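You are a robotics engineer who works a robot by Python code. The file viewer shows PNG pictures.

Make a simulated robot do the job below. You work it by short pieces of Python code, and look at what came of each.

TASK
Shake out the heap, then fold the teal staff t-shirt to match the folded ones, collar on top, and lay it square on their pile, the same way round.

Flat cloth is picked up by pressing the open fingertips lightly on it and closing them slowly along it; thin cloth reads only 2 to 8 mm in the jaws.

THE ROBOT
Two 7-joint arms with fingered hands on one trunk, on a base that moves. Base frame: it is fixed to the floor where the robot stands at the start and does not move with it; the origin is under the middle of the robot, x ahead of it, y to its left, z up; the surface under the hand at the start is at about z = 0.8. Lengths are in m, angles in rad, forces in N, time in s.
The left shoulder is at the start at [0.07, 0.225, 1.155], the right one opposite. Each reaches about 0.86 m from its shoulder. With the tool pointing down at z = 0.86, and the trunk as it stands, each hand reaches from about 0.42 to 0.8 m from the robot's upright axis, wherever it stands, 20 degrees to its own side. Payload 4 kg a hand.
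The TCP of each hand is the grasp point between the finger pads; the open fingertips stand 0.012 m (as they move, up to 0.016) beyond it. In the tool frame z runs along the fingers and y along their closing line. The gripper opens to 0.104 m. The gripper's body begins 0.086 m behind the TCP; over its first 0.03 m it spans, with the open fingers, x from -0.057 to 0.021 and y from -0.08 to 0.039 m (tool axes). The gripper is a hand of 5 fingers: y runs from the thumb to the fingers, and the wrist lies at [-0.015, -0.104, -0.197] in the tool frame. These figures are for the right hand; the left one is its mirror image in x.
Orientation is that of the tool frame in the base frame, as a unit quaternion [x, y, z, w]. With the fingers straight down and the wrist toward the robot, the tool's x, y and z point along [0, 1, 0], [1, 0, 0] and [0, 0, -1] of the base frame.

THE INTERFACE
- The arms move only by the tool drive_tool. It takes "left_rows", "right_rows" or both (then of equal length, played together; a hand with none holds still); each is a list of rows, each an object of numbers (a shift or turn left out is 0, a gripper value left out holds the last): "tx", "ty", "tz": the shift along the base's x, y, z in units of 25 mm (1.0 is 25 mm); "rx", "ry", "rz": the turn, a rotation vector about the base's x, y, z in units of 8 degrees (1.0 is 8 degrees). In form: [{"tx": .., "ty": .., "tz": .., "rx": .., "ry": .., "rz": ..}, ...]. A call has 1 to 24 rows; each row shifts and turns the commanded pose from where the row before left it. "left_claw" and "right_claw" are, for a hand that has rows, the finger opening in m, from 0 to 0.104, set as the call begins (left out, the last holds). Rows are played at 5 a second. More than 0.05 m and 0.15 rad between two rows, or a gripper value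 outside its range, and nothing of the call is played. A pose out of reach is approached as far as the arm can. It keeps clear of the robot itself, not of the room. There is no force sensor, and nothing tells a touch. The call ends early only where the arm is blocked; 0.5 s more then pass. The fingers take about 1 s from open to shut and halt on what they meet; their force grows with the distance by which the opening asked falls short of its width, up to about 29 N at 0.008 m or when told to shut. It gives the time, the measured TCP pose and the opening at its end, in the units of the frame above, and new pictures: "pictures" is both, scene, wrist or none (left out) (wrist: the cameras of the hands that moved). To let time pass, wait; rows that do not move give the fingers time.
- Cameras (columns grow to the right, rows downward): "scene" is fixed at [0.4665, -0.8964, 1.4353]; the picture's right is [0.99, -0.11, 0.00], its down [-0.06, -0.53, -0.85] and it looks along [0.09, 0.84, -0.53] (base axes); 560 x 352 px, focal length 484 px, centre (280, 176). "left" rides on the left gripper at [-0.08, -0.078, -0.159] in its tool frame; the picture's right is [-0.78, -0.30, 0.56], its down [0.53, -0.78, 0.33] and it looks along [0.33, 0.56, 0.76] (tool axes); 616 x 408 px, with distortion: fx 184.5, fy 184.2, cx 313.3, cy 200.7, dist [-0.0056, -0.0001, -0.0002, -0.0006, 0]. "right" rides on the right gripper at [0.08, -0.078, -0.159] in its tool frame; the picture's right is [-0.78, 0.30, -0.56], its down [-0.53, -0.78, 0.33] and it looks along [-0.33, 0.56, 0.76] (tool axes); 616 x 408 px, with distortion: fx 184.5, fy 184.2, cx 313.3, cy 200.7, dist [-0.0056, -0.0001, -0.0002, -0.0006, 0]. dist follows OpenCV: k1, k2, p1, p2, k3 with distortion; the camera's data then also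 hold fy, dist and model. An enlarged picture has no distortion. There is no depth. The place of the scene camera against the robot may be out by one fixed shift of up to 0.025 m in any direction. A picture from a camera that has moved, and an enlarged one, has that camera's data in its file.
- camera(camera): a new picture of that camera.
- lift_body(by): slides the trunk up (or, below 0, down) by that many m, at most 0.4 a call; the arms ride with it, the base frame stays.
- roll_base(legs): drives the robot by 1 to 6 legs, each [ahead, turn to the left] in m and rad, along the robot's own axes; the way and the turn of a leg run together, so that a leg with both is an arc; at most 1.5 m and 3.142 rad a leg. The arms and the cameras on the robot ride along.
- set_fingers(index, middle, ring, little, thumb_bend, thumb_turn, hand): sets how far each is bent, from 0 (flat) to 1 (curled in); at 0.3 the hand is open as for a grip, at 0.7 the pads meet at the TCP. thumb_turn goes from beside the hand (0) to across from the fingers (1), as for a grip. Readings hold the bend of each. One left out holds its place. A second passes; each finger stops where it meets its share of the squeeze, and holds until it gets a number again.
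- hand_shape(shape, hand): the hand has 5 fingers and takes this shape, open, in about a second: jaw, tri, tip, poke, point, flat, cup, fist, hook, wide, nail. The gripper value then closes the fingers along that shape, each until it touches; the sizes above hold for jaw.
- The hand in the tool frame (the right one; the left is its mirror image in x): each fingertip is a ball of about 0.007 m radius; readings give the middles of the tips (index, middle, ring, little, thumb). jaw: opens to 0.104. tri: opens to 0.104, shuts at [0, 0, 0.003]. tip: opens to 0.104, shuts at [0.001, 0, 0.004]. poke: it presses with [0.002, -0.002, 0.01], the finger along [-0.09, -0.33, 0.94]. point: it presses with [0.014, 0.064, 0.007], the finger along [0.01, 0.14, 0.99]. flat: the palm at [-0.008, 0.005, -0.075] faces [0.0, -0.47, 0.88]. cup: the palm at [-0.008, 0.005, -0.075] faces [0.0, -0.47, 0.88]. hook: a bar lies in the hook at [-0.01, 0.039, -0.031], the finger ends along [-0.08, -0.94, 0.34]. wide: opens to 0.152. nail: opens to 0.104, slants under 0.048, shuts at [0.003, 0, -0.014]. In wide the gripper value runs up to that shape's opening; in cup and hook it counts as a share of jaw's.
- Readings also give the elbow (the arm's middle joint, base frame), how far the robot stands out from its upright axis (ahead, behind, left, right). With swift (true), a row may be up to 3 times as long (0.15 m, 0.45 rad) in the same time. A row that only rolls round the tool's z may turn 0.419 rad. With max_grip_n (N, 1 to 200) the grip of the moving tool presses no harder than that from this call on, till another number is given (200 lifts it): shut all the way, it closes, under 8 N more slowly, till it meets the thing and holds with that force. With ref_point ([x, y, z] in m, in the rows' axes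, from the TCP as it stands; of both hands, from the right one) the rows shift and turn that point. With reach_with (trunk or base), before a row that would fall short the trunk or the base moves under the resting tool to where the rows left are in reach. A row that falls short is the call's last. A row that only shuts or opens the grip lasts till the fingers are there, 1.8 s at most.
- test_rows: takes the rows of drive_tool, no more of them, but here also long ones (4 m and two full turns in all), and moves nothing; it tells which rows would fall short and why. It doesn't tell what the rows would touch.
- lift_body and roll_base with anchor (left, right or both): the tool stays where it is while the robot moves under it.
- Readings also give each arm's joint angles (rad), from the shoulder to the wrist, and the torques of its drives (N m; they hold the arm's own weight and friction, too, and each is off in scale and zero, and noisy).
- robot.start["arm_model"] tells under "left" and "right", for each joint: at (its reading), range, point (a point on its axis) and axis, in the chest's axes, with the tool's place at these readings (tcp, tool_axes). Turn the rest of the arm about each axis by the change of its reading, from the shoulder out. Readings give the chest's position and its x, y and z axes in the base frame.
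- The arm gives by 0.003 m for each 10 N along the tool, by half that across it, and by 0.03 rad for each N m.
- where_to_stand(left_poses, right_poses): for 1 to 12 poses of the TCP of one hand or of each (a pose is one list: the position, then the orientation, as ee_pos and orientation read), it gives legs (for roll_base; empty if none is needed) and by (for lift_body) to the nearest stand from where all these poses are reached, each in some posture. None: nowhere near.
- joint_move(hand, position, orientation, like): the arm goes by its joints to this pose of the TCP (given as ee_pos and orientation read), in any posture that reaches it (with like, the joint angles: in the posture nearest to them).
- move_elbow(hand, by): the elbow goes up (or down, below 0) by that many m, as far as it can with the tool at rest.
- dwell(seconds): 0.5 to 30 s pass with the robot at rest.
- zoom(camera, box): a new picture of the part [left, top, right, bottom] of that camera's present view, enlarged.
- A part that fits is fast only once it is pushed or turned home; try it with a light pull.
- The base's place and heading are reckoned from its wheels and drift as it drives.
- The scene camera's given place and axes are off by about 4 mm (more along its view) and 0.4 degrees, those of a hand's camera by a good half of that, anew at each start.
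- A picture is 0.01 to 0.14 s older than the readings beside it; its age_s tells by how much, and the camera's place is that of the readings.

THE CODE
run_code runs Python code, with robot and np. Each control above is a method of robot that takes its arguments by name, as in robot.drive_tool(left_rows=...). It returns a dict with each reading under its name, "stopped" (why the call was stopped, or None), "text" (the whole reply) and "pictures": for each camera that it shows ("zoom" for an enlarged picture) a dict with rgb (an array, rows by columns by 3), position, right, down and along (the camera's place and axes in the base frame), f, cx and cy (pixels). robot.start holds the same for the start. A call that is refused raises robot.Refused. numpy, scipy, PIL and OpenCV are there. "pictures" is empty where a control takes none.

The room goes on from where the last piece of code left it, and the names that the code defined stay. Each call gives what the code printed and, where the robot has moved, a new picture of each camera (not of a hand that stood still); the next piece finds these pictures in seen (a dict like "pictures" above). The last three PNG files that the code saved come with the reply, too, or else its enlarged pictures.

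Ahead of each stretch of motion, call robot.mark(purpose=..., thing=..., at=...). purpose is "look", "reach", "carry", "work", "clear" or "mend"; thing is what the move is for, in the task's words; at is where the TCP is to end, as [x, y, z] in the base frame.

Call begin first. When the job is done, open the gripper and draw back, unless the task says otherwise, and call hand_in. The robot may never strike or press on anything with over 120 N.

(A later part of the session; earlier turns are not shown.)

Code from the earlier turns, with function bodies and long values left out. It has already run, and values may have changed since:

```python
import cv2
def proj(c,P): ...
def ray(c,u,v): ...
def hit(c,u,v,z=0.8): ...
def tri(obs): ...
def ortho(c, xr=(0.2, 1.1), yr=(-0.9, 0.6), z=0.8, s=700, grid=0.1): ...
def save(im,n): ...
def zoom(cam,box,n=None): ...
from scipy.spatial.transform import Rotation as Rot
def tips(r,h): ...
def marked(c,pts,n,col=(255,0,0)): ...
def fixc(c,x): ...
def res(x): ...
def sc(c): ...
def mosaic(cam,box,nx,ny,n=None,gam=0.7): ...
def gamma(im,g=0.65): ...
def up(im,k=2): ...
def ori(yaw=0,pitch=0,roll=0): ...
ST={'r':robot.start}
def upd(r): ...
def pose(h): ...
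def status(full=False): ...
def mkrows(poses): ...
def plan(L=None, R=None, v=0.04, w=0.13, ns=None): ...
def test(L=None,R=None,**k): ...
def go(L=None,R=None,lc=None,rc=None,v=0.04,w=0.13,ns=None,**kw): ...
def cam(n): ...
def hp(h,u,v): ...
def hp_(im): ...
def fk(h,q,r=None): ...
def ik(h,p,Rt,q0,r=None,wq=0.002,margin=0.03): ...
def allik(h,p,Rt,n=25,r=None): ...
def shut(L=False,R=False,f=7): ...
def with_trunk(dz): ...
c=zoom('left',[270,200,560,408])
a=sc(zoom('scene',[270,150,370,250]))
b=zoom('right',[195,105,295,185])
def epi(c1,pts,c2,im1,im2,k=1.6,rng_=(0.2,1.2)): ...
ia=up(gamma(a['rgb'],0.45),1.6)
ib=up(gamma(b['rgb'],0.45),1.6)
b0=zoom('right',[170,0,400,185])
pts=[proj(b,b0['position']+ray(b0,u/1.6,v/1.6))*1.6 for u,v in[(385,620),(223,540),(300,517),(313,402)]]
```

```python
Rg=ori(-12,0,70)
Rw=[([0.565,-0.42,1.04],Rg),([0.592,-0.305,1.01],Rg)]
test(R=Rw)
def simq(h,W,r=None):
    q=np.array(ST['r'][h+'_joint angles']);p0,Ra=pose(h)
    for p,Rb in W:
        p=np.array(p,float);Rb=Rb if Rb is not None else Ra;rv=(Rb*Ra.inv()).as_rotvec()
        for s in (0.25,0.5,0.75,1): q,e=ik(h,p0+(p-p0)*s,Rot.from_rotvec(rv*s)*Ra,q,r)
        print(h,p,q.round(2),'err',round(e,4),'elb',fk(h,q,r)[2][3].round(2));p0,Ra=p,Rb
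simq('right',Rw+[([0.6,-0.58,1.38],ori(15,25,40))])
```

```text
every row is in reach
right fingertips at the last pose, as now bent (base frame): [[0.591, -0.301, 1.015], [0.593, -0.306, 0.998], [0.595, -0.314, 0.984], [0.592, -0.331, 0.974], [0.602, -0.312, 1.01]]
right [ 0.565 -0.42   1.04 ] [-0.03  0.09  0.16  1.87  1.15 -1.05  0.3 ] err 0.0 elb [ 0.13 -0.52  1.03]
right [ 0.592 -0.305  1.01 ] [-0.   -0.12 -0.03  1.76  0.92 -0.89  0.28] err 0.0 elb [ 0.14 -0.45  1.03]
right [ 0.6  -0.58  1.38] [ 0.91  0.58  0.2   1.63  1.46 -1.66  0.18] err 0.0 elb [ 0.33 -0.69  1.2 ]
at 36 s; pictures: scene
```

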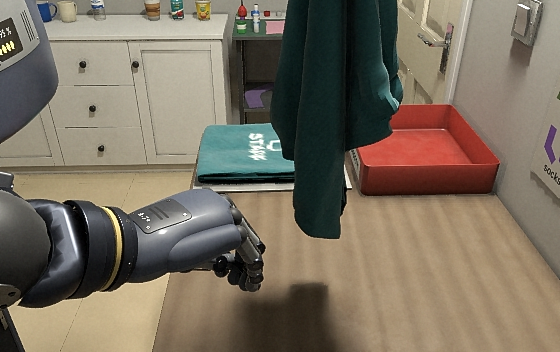

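```python
robot.mark(purpose='reach',thing='teal staff t-shirt: its lowest hanging end',at=[0.592,-0.305,1.01])
go(R=Rw,rc=0.104,v=[0.04,0.03])
status()
```

```text
left [ 0.619 -0.25   1.581] ypr [-25.  40.   0.] gap 0.0 elb [0.418, 0.113, 1.5] q [ 2.08  0.6  -1.16  1.8  -2.06  1.32 -2.2 ]
right [ 0.592 -0.305  1.011] ypr [-12.   0.  70.] gap 0.0968 elb [0.151, -0.548, 1.032] q [ 0.05  0.21 -0.32  1.75  0.98 -0.6   0.56]
t 39.3 base [0.0716, -0.2545, -0.085] chest [0.0711, -0.2534, 1.3544] out [0.6, 0.27, 0.47, 0.35]
at 40 s; pictures: scene, right
```

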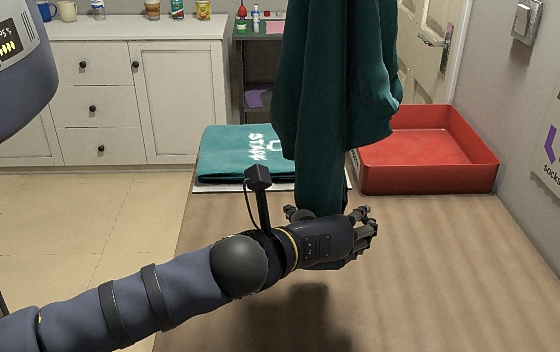

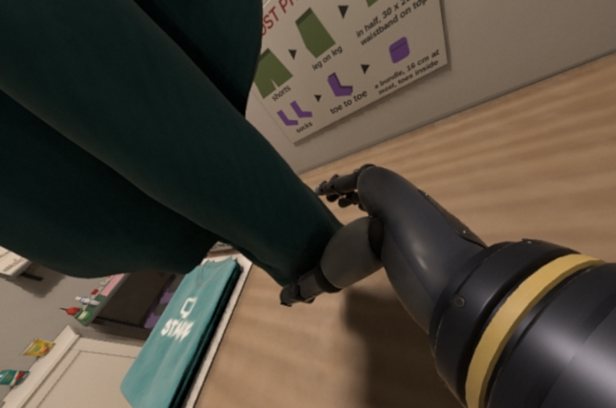

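```python
shut(R=True,f=200)
print(ST['r']['right_fingertips'])
robot.mark(purpose='work',thing='teal staff t-shirt: spread and shake out',at=[0.56,-0.54,1.33])
Lw=[([0.64,-0.15,1.47],ori(-25,35,-10)),([0.66,-0.05,1.33],ori(-25,25,-20))]
Rw=[([0.57,-0.44,1.15],ori(0,10,55)),([0.56,-0.54,1.33],ori(10,20,30))]
test(L=Lw,R=Rw)
simq('left',Lw);simq('right',Rw)
```

```text
gaps 0.0 0.0587 t 44.0
[[0.006, 0.0549, 0.0038], [-0.011, 0.0252, 0.0041], [-0.0269, 0.0234, 0.0001], [-0.0431, 0.0574, -0.0191], [0.0001, -0.0302, 0.0027]]
every row is in reach
left fingertips at the last pose, as now bent (base frame): [[0.662, -0.06, 1.33], [0.669, -0.045, 1.323], [0.675, -0.029, 1.322], [0.681, -0.012, 1.328], [0.654, -0.049, 1.324]]
right fingertips at the last pose, as now bent (base frame): [[0.61, -0.524, 1.348], [0.583, -0.544, 1.328], [0.586, -0.56, 1.324], [0.622, -0.577, 1.345], [0.53, -0.544, 1.316]]
left [ 0.64 -0.15  1.47] [ 1.79  1.01 -1.11  1.97 -1.87  1.02 -2.37] err 0.0 elb [0.37 0.22 1.4 ]
left [ 0.66 -0.05  1.33] [ 1.47  1.29 -1.15  1.87 -1.42  0.76 -2.88] err 0.0 elb [0.3  0.27 1.35]
right [ 0.57 -0.44  1.15] [ 0.21  0.62 -0.11  2.02  1.28 -0.97  0.53] err 0.0 elb [ 0.18 -0.68  1.1 ]
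right [ 0.56 -0.54  1.33] [ 0.7   0.93 -0.03  2.02  1.47 -1.32  0.46] err 0.0 elb [ 0.24 -0.76  1.22]
at 45 s; pictures: scene, right
```

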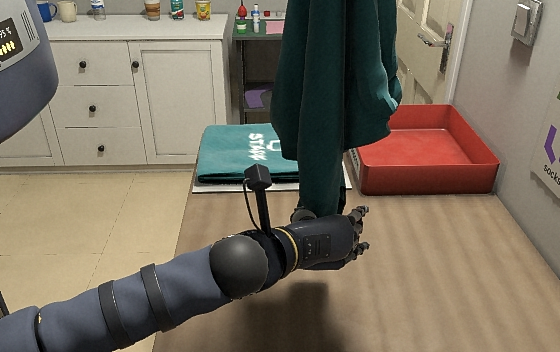

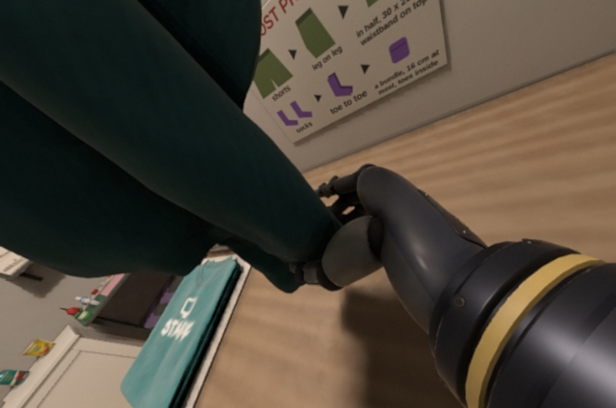

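```python
r=upd(robot.dwell(seconds=1.0))
print(r['right_finger_gap'],r['right_bend'],r['right_fingertips'])
b=zoom('right',[250,140,420,320]);save(up(gamma(b['rgb'],0.45),1.6),'b.png')
a=zoom('scene',[280,180,390,280]);save(up(gamma(a['rgb'],0.45),1.6),'a.png')
```

```text
0.009 [0.58, 0.74, 0.7, 0.33, 0.78, 1.0] [[0.0056, 0.0228, 0.0022], [-0.0103, -0.0076, 0.0003], [-0.0282, 0.0049, 0.0009], [-0.043, 0.0554, -0.0181], [0.0054, 0.0134, -0.008]]
at 48 s; pictures: scene, right, b.png, a.png
```

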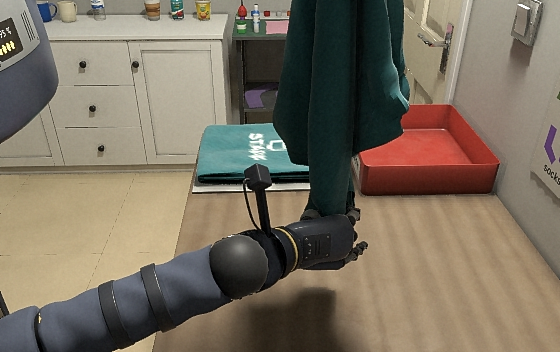

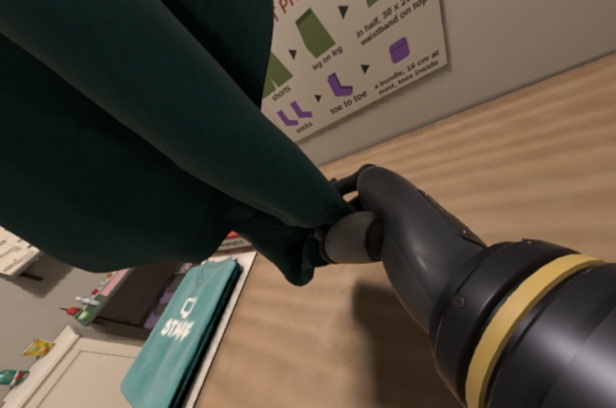

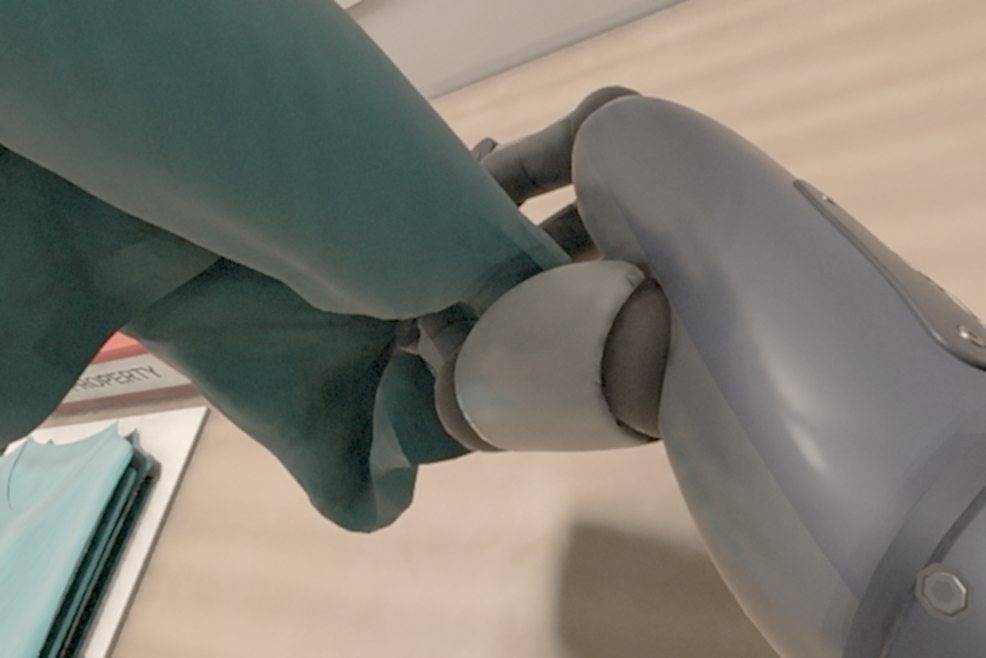

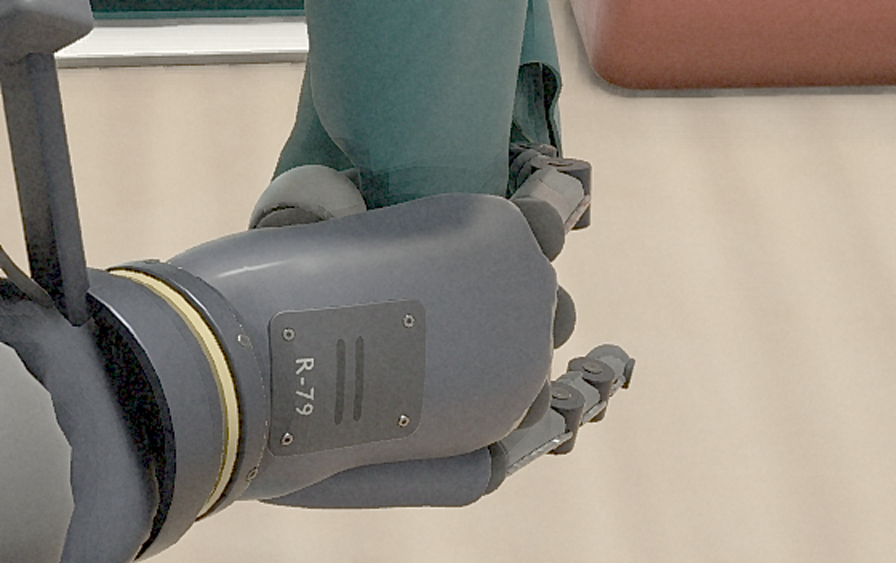

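```python
r=upd(robot.dwell(seconds=0.5))
print(r['right_finger_gap'],r['right_bend'],r['right_fingertips'])
Lw=[([0.64,-0.15,1.47],ori(-25,35,-5)),([0.66,-0.05,1.33],ori(-20,25,-5))]
go(L=Lw,R=Rw,v=0.04)
status();r=ST['r'];print(r['right_bend'],r['right_fingertips'])
```

```text
0.009 [0.58, 0.74, 0.7, 0.33, 0.78, 1.0] [[0.0056, 0.0228, 0.0022], [-0.0103, -0.0076, 0.0003], [-0.0282, 0.0049, 0.0009], [-0.043, 0.0554, -0.0181], [0.0054, 0.0134, -0.008]]
left [ 0.66 -0.05  1.33] ypr [-20.  25.  -5.] gap 0.0 elb [0.307, 0.261, 1.366] q [ 1.61  1.26 -1.25  2.05 -1.92  0.92 -2.47]
right [ 0.559 -0.54   1.329] ypr [10. 20. 30.] gap 0.0088 elb [0.233, -0.763, 1.219] q [ 0.69  0.95 -0.04  2.03  1.48 -1.3   0.47]
t 51.4 base [0.0716, -0.2545, -0.085] chest [0.0713, -0.2535, 1.3547] out [0.6, 0.27, 0.6, 0.57]
[0.58, 0.74, 0.7, 0.33, 0.79, 1.0] [[0.0064, 0.0228, 0.0033], [-0.0103, -0.0076, 0.0003], [-0.0282, 0.0049, 0.0009], [-0.043, 0.0554, -0.0181], [0.0054, 0.0134, -0.008]]
at 52 s; pictures: scene, right, left
```

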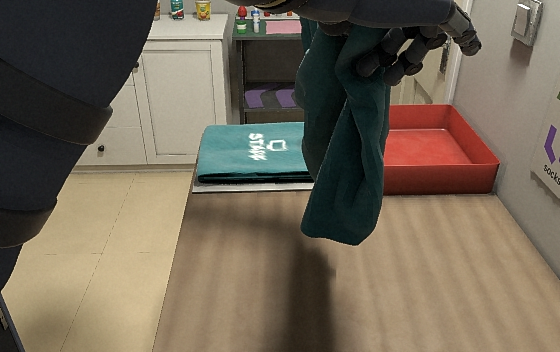

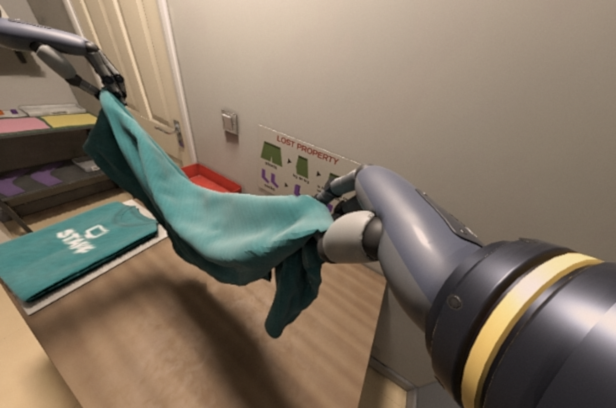

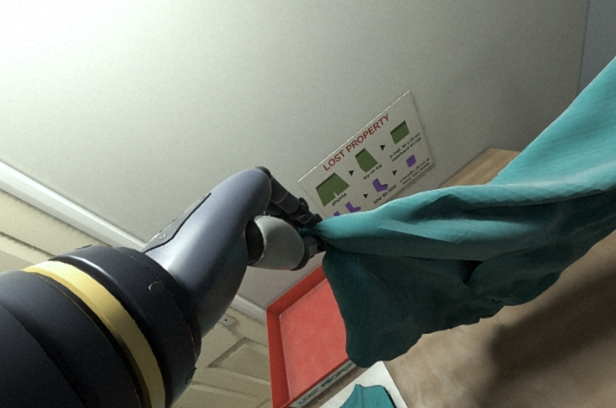

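```python
b=zoom('right',[60,70,350,350]);save(up(gamma(b['rgb'],0.6),2),'b.png')
c=zoom('left',[300,120,616,380]);save(up(gamma(c['rgb'],0.5),2),'c.png')
a=zoom('scene',[260,0,460,255]);save(up(gamma(a['rgb'],0.45),2),'a.png')
```

```text
at 53 s; pictures: b.png, c.png, a.png
```

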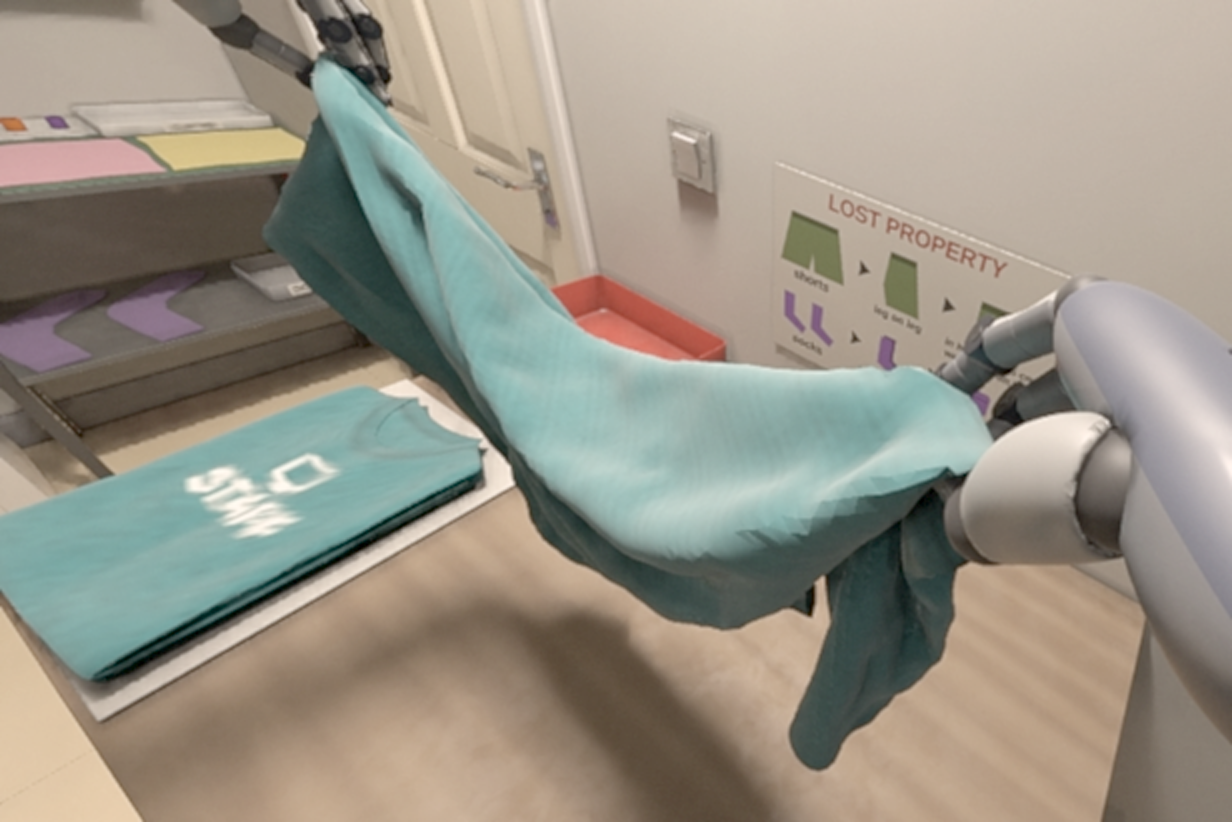

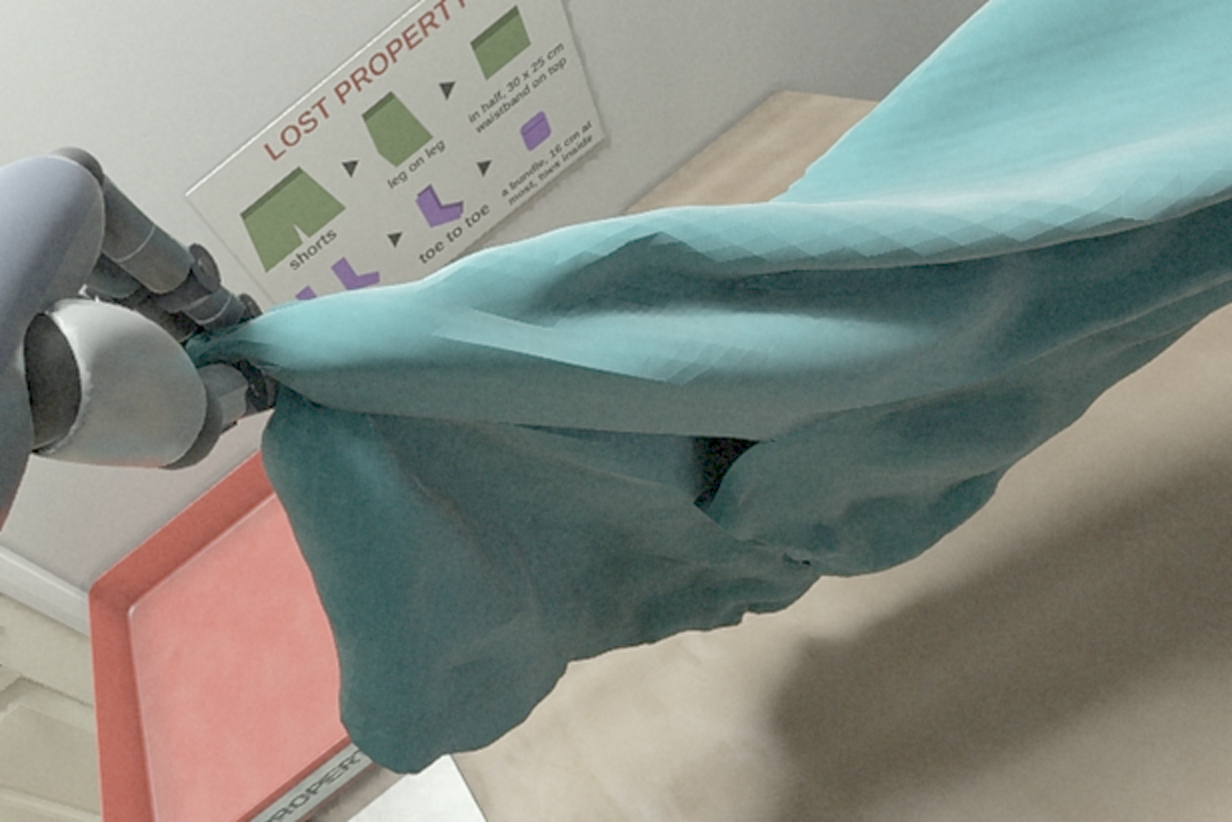

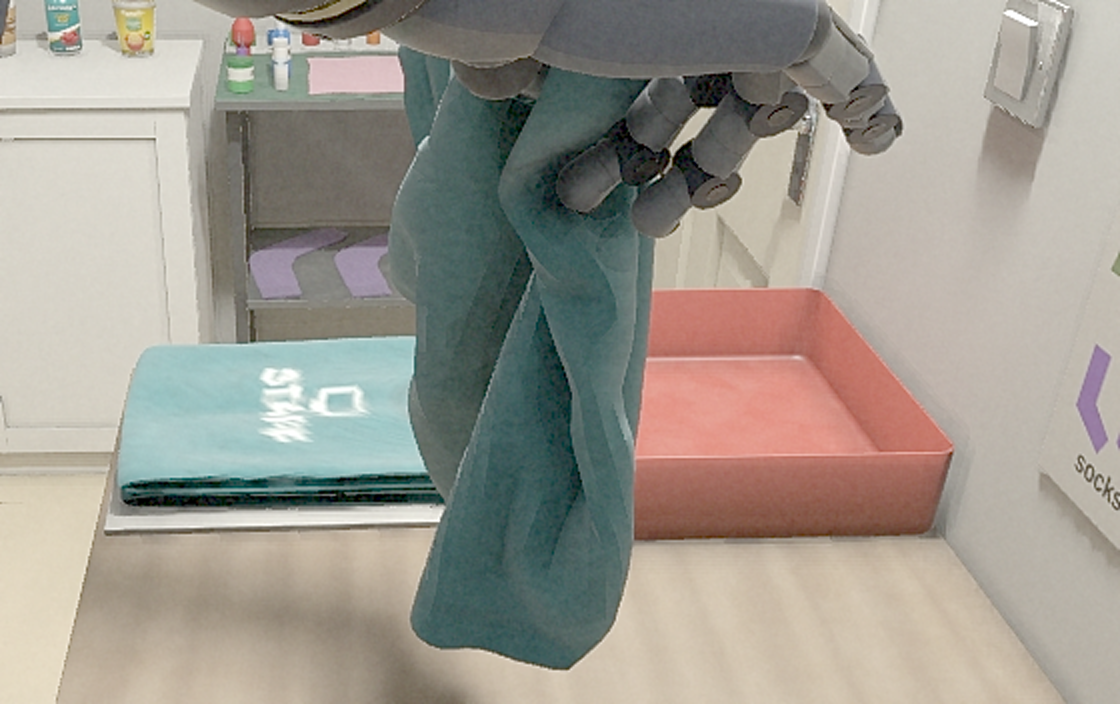

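```python
robot.mark(purpose='work',thing='teal staff t-shirt: shake out',at=[0.59,-0.565,1.38])
go(L=[([0.64,-0.025,1.38],None)],R=[([0.59,-0.565,1.38],None)],v=0.04)
def shake(n=3,dz=0.11,dx=0.04):
    rows=[]
    for i in range(n): rows+=[{'tz':dz/0.025,'tx':-dx/0.025},{},{'tz':-dz/0.025,'tx':dx/0.025}]
    rows+=[{}]
    return rows
rows=shake()
r=upd(robot.drive_tool(left_rows=rows,right_rows=rows,swift=True))
upd(robot.dwell(seconds=0.8));status()
b=zoom('right',[40,70,370,400]);save(up(gamma(b['rgb'],0.6),2),'b.png')
c=zoom('left',[300,120,616,408]);save(up(gamma(c['rgb'],0.5),2),'c.png')
```

```text
left [ 0.642 -0.025  1.38 ] ypr [-20.  25.  -5.] gap 0.0 elb [0.294, 0.267, 1.374] q [ 1.68  1.3  -1.16  2.02 -1.76  1.03 -2.58]
right [ 0.591 -0.565  1.38 ] ypr [10. 20. 30.] gap 0.0088 elb [0.258, -0.772, 1.271] q [ 0.99  1.   -0.26  1.82  1.57 -1.3   0.42]
t 59.2 base [0.0716, -0.2545, -0.085] chest [0.0712, -0.2532, 1.355] out [0.62, 0.27, 0.61, 0.58]
at 61 s; pictures: scene, right, left, b.png, c.png
```

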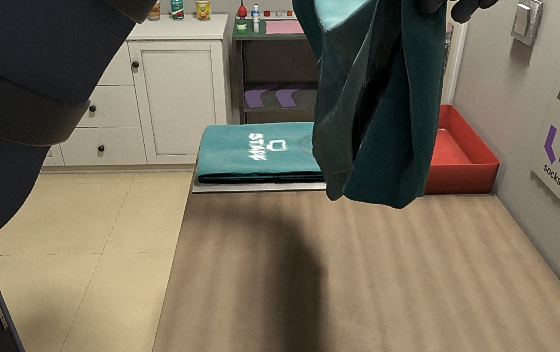

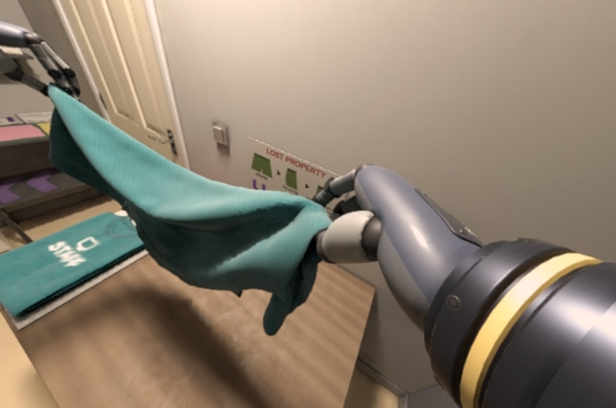

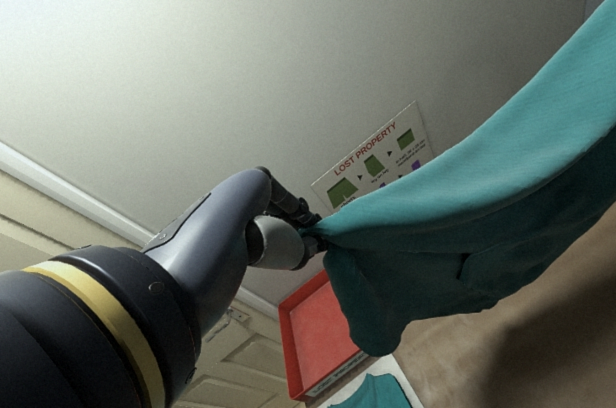

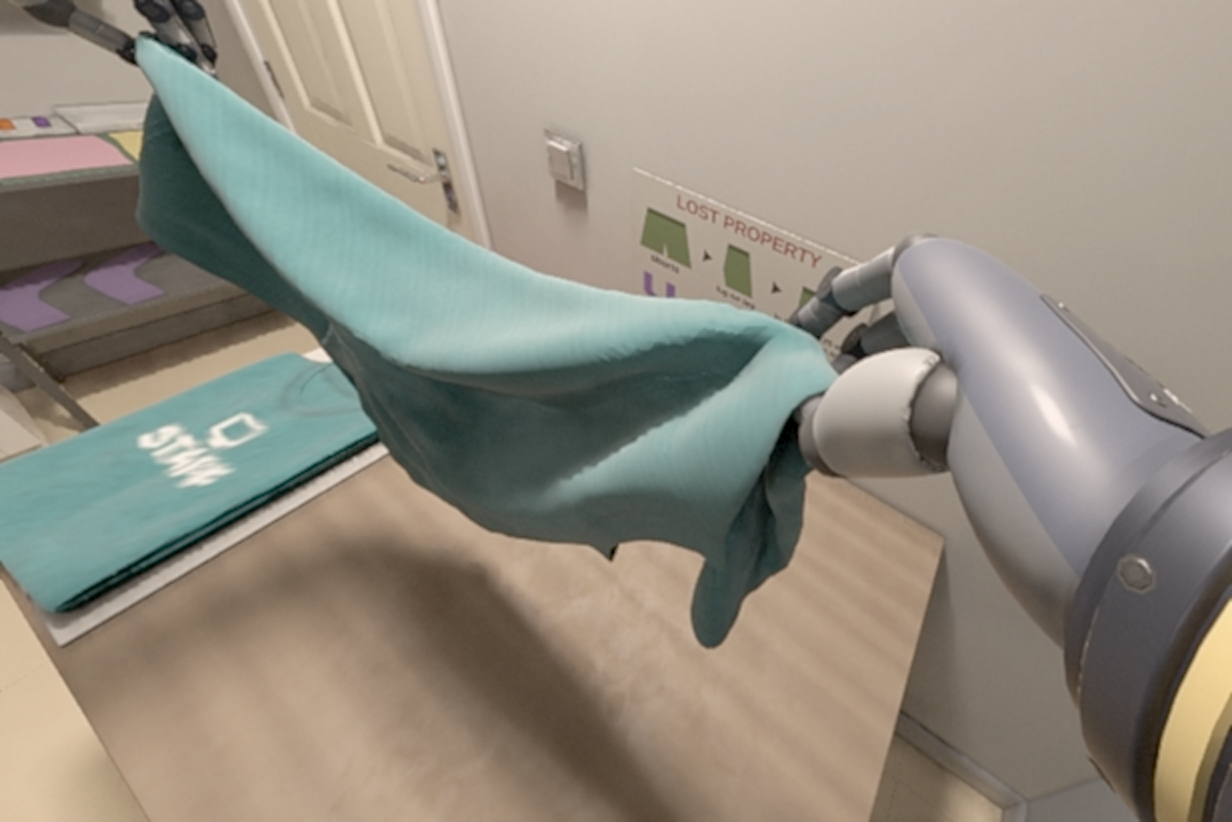

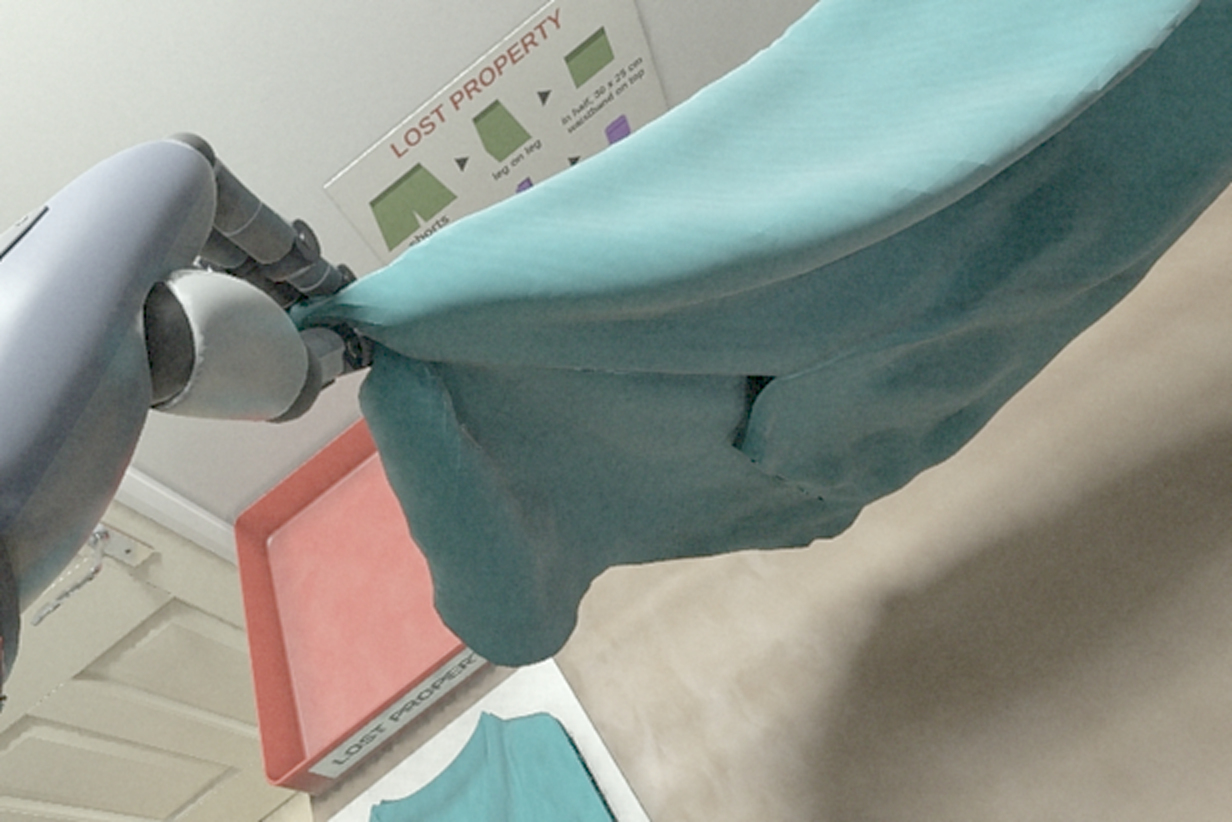

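```python
def enh(im,lo=1,hi=97,g=0.8):
    f=im.astype(np.float32);m=(f[...,1]>f[...,0]*1.25)
    v=f[...,1][m] if m.sum()>100 else f[...,1].ravel()
    a,b=np.percentile(v,lo)*0.6,np.percentile(v,hi)
    f=cv2.GaussianBlur(f,(0,0),0.8)
    return (np.clip((f-a*np.array([0.3,1,1]))/(b-a),0,1)**g*235).astype(np.uint8)
c=zoom('left',[400,230,560,335]);save(up(enh(c['rgb'],hi=70),1.8),'c.png')
b=zoom('right',[200,220,340,345]);save(up(enh(b['rgb'],hi=70),1.8),'b.png')
a=zoom('scene',[280,0,460,215]);save(up(enh(a['rgb'],hi=90),2),'a.png')
```

```text
at 62 s; pictures: c.png, b.png, a.png
```

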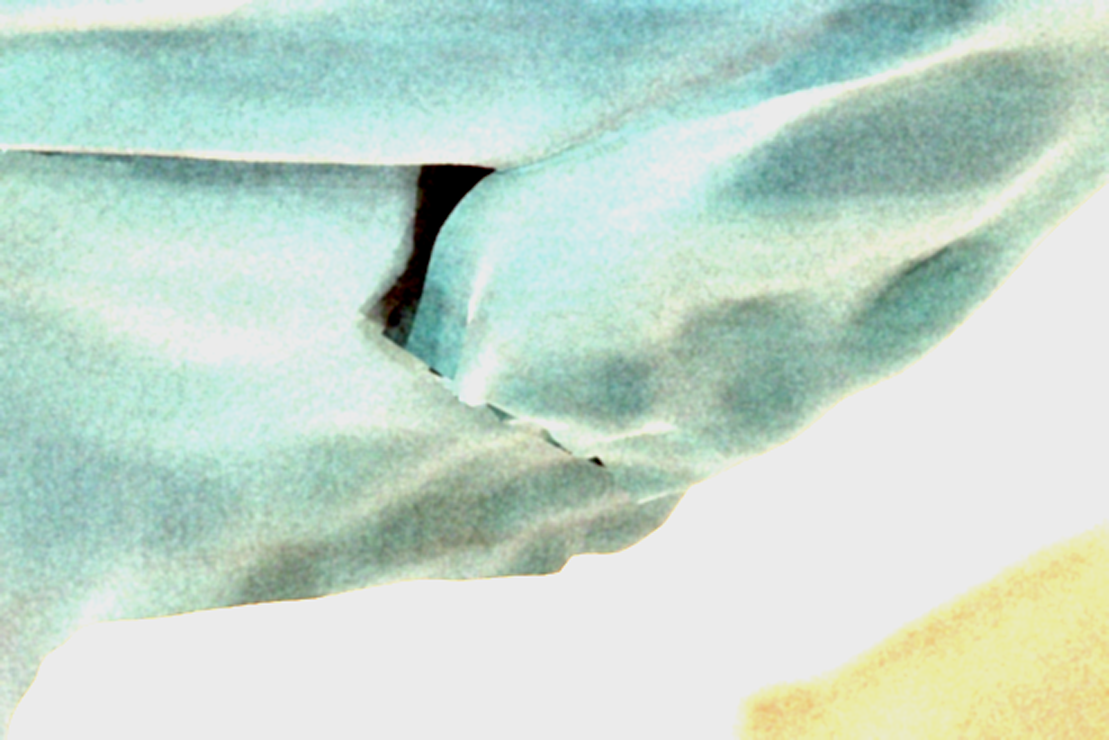

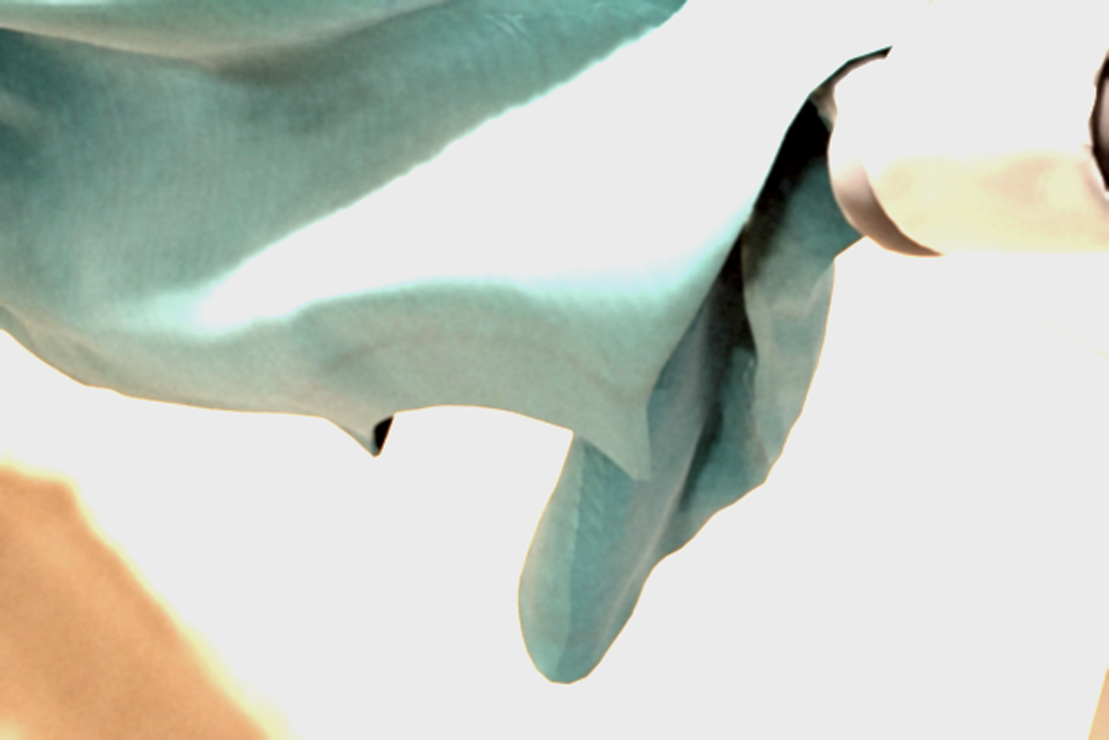

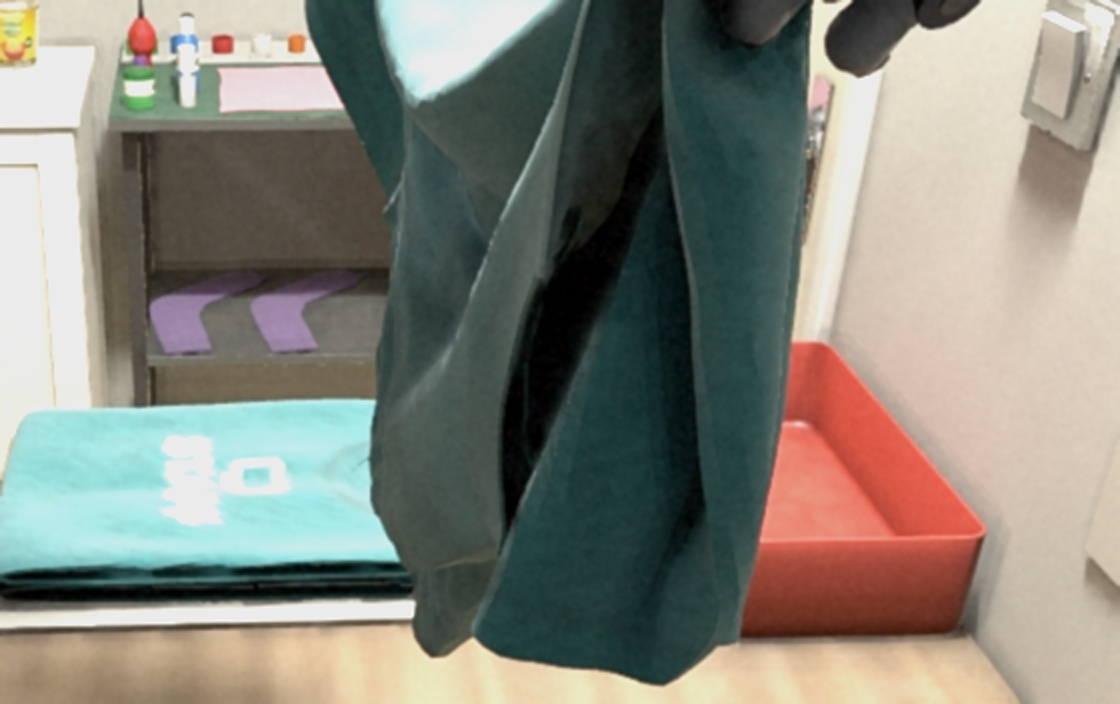

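```python
Lw=[([0.80,-0.085,1.19],ori(-20,30,-5)),([0.62,-0.08,1.0],ori(-15,15,-5)),([0.45,-0.07,0.86],ori(-15,0,-5))]
Rw=[([0.77,-0.62,1.19],ori(10,25,25)),([0.59,-0.615,1.02],ori(10,10,22)),([0.44,-0.605,0.90],ori(10,-5,20))]
test(L=Lw,R=Rw);simq('left',Lw);simq('right',Rw)
```

```text
every row is in reach
left fingertips at the last pose, as now bent (base frame): [[0.452, -0.078, 0.857], [0.454, -0.06, 0.855], [0.456, -0.044, 0.859], [0.461, -0.029, 0.869], [0.441, -0.068, 0.858]]
right fingertips at the last pose, as now bent (base frame): [[0.461, -0.594, 0.897], [0.433, -0.616, 0.897], [0.448, -0.63, 0.889], [0.502, -0.642, 0.897], [0.453, -0.6, 0.908]]
left [ 0.8   -0.085  1.19 ] [ 1.29  0.93 -1.31  1.59 -2.31  0.52 -2.43] err 0.0 elb [0.39 0.2  1.3 ]
left [ 0.62 -0.08  1.  ] [ 0.58  1.05 -1.02  2.02 -2.83  0.77 -2.08] err 0.0001 elb [0.29 0.23 1.21]
left [ 0.45 -0.07  0.86] [-0.41  0.42 -0.14  2.08 -2.83  0.93 -2.97] err 0.002 elb [0.07 0.11 1.07]
right [ 0.77 -0.62  1.19] [ 0.94  0.66 -0.38  1.09  1.48 -0.99 -0.34] err 0.0 elb [ 0.33 -0.7   1.21]
right [ 0.59  -0.615  1.02 ] [ 0.26  0.96 -0.31  1.65  1.43 -0.82 -0.09] err 0.0 elb [ 0.16 -0.76  1.17]
right [ 0.44  -0.605  0.9  ] [-0.19  1.09 -0.31  1.83  1.29 -0.67  0.05] err 0.0 elb [ 0.08 -0.77  1.2 ]
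at 62 s; pictures: scene
```

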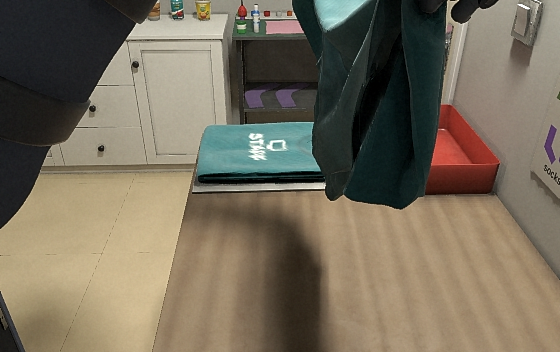

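```python
robot.mark(purpose='work',thing='teal staff t-shirt: spread it on the table',at=[0.45,-0.07,0.86])
go(L=Lw,R=Rw,v=0.042)
status()
A=cam('left');B=cam('right');C=sc(cam('scene'))
save(np.hstack([ortho(A,(0.3,1.05),(-0.8,0.1),0.82,650),ortho(B,(0.3,1.05),(-0.8,0.1),0.82,650)]),'a.png')
```

```text
left [ 0.45  -0.07   0.861] ypr [-15.   0.  -5.] gap 0.0 elb [0.082, 0.131, 1.079] q [-0.4   0.51 -0.21  2.09 -2.86  0.91 -2.84]
right [ 0.438 -0.606  0.899] ypr [10. -5. 20.] gap 0.0088 elb [0.084, -0.773, 1.198] q [-0.19  1.1  -0.31  1.83  1.29 -0.66  0.06]
t 66.7 base [0.0716, -0.2545, -0.085] chest [0.0714, -0.2532, 1.3539] out [0.47, 0.27, 0.46, 0.59]
at 67 s; pictures: scene, right, left, a.png
```

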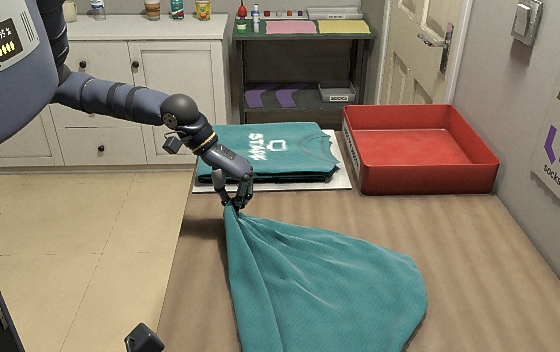

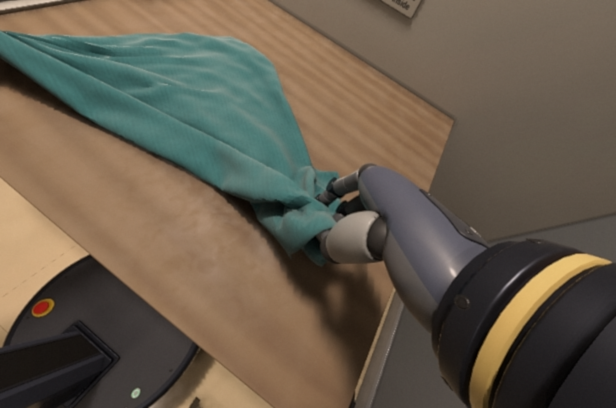

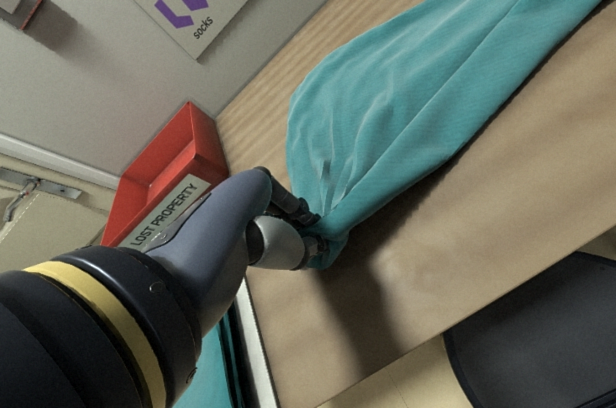

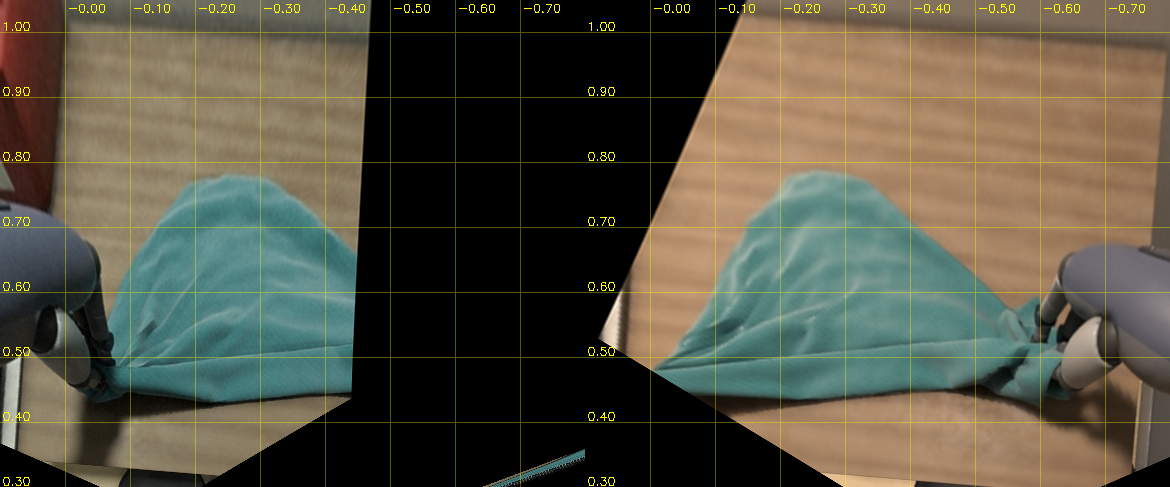

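```python
a=sc(zoom('scene',[300,215,450,352]));save(up(gamma(a['rgb'],0.8),2),'a.png')
b=zoom('right',[150,10,340,150]);save(up(gamma(b['rgb'],0.8),1.8),'b.png')
c=zoom('right',[230,140,380,280]);save(up(gamma(c['rgb'],0.6),1.8),'c.png')
```

```text
at 67 s; pictures: a.png, b.png, c.png
```

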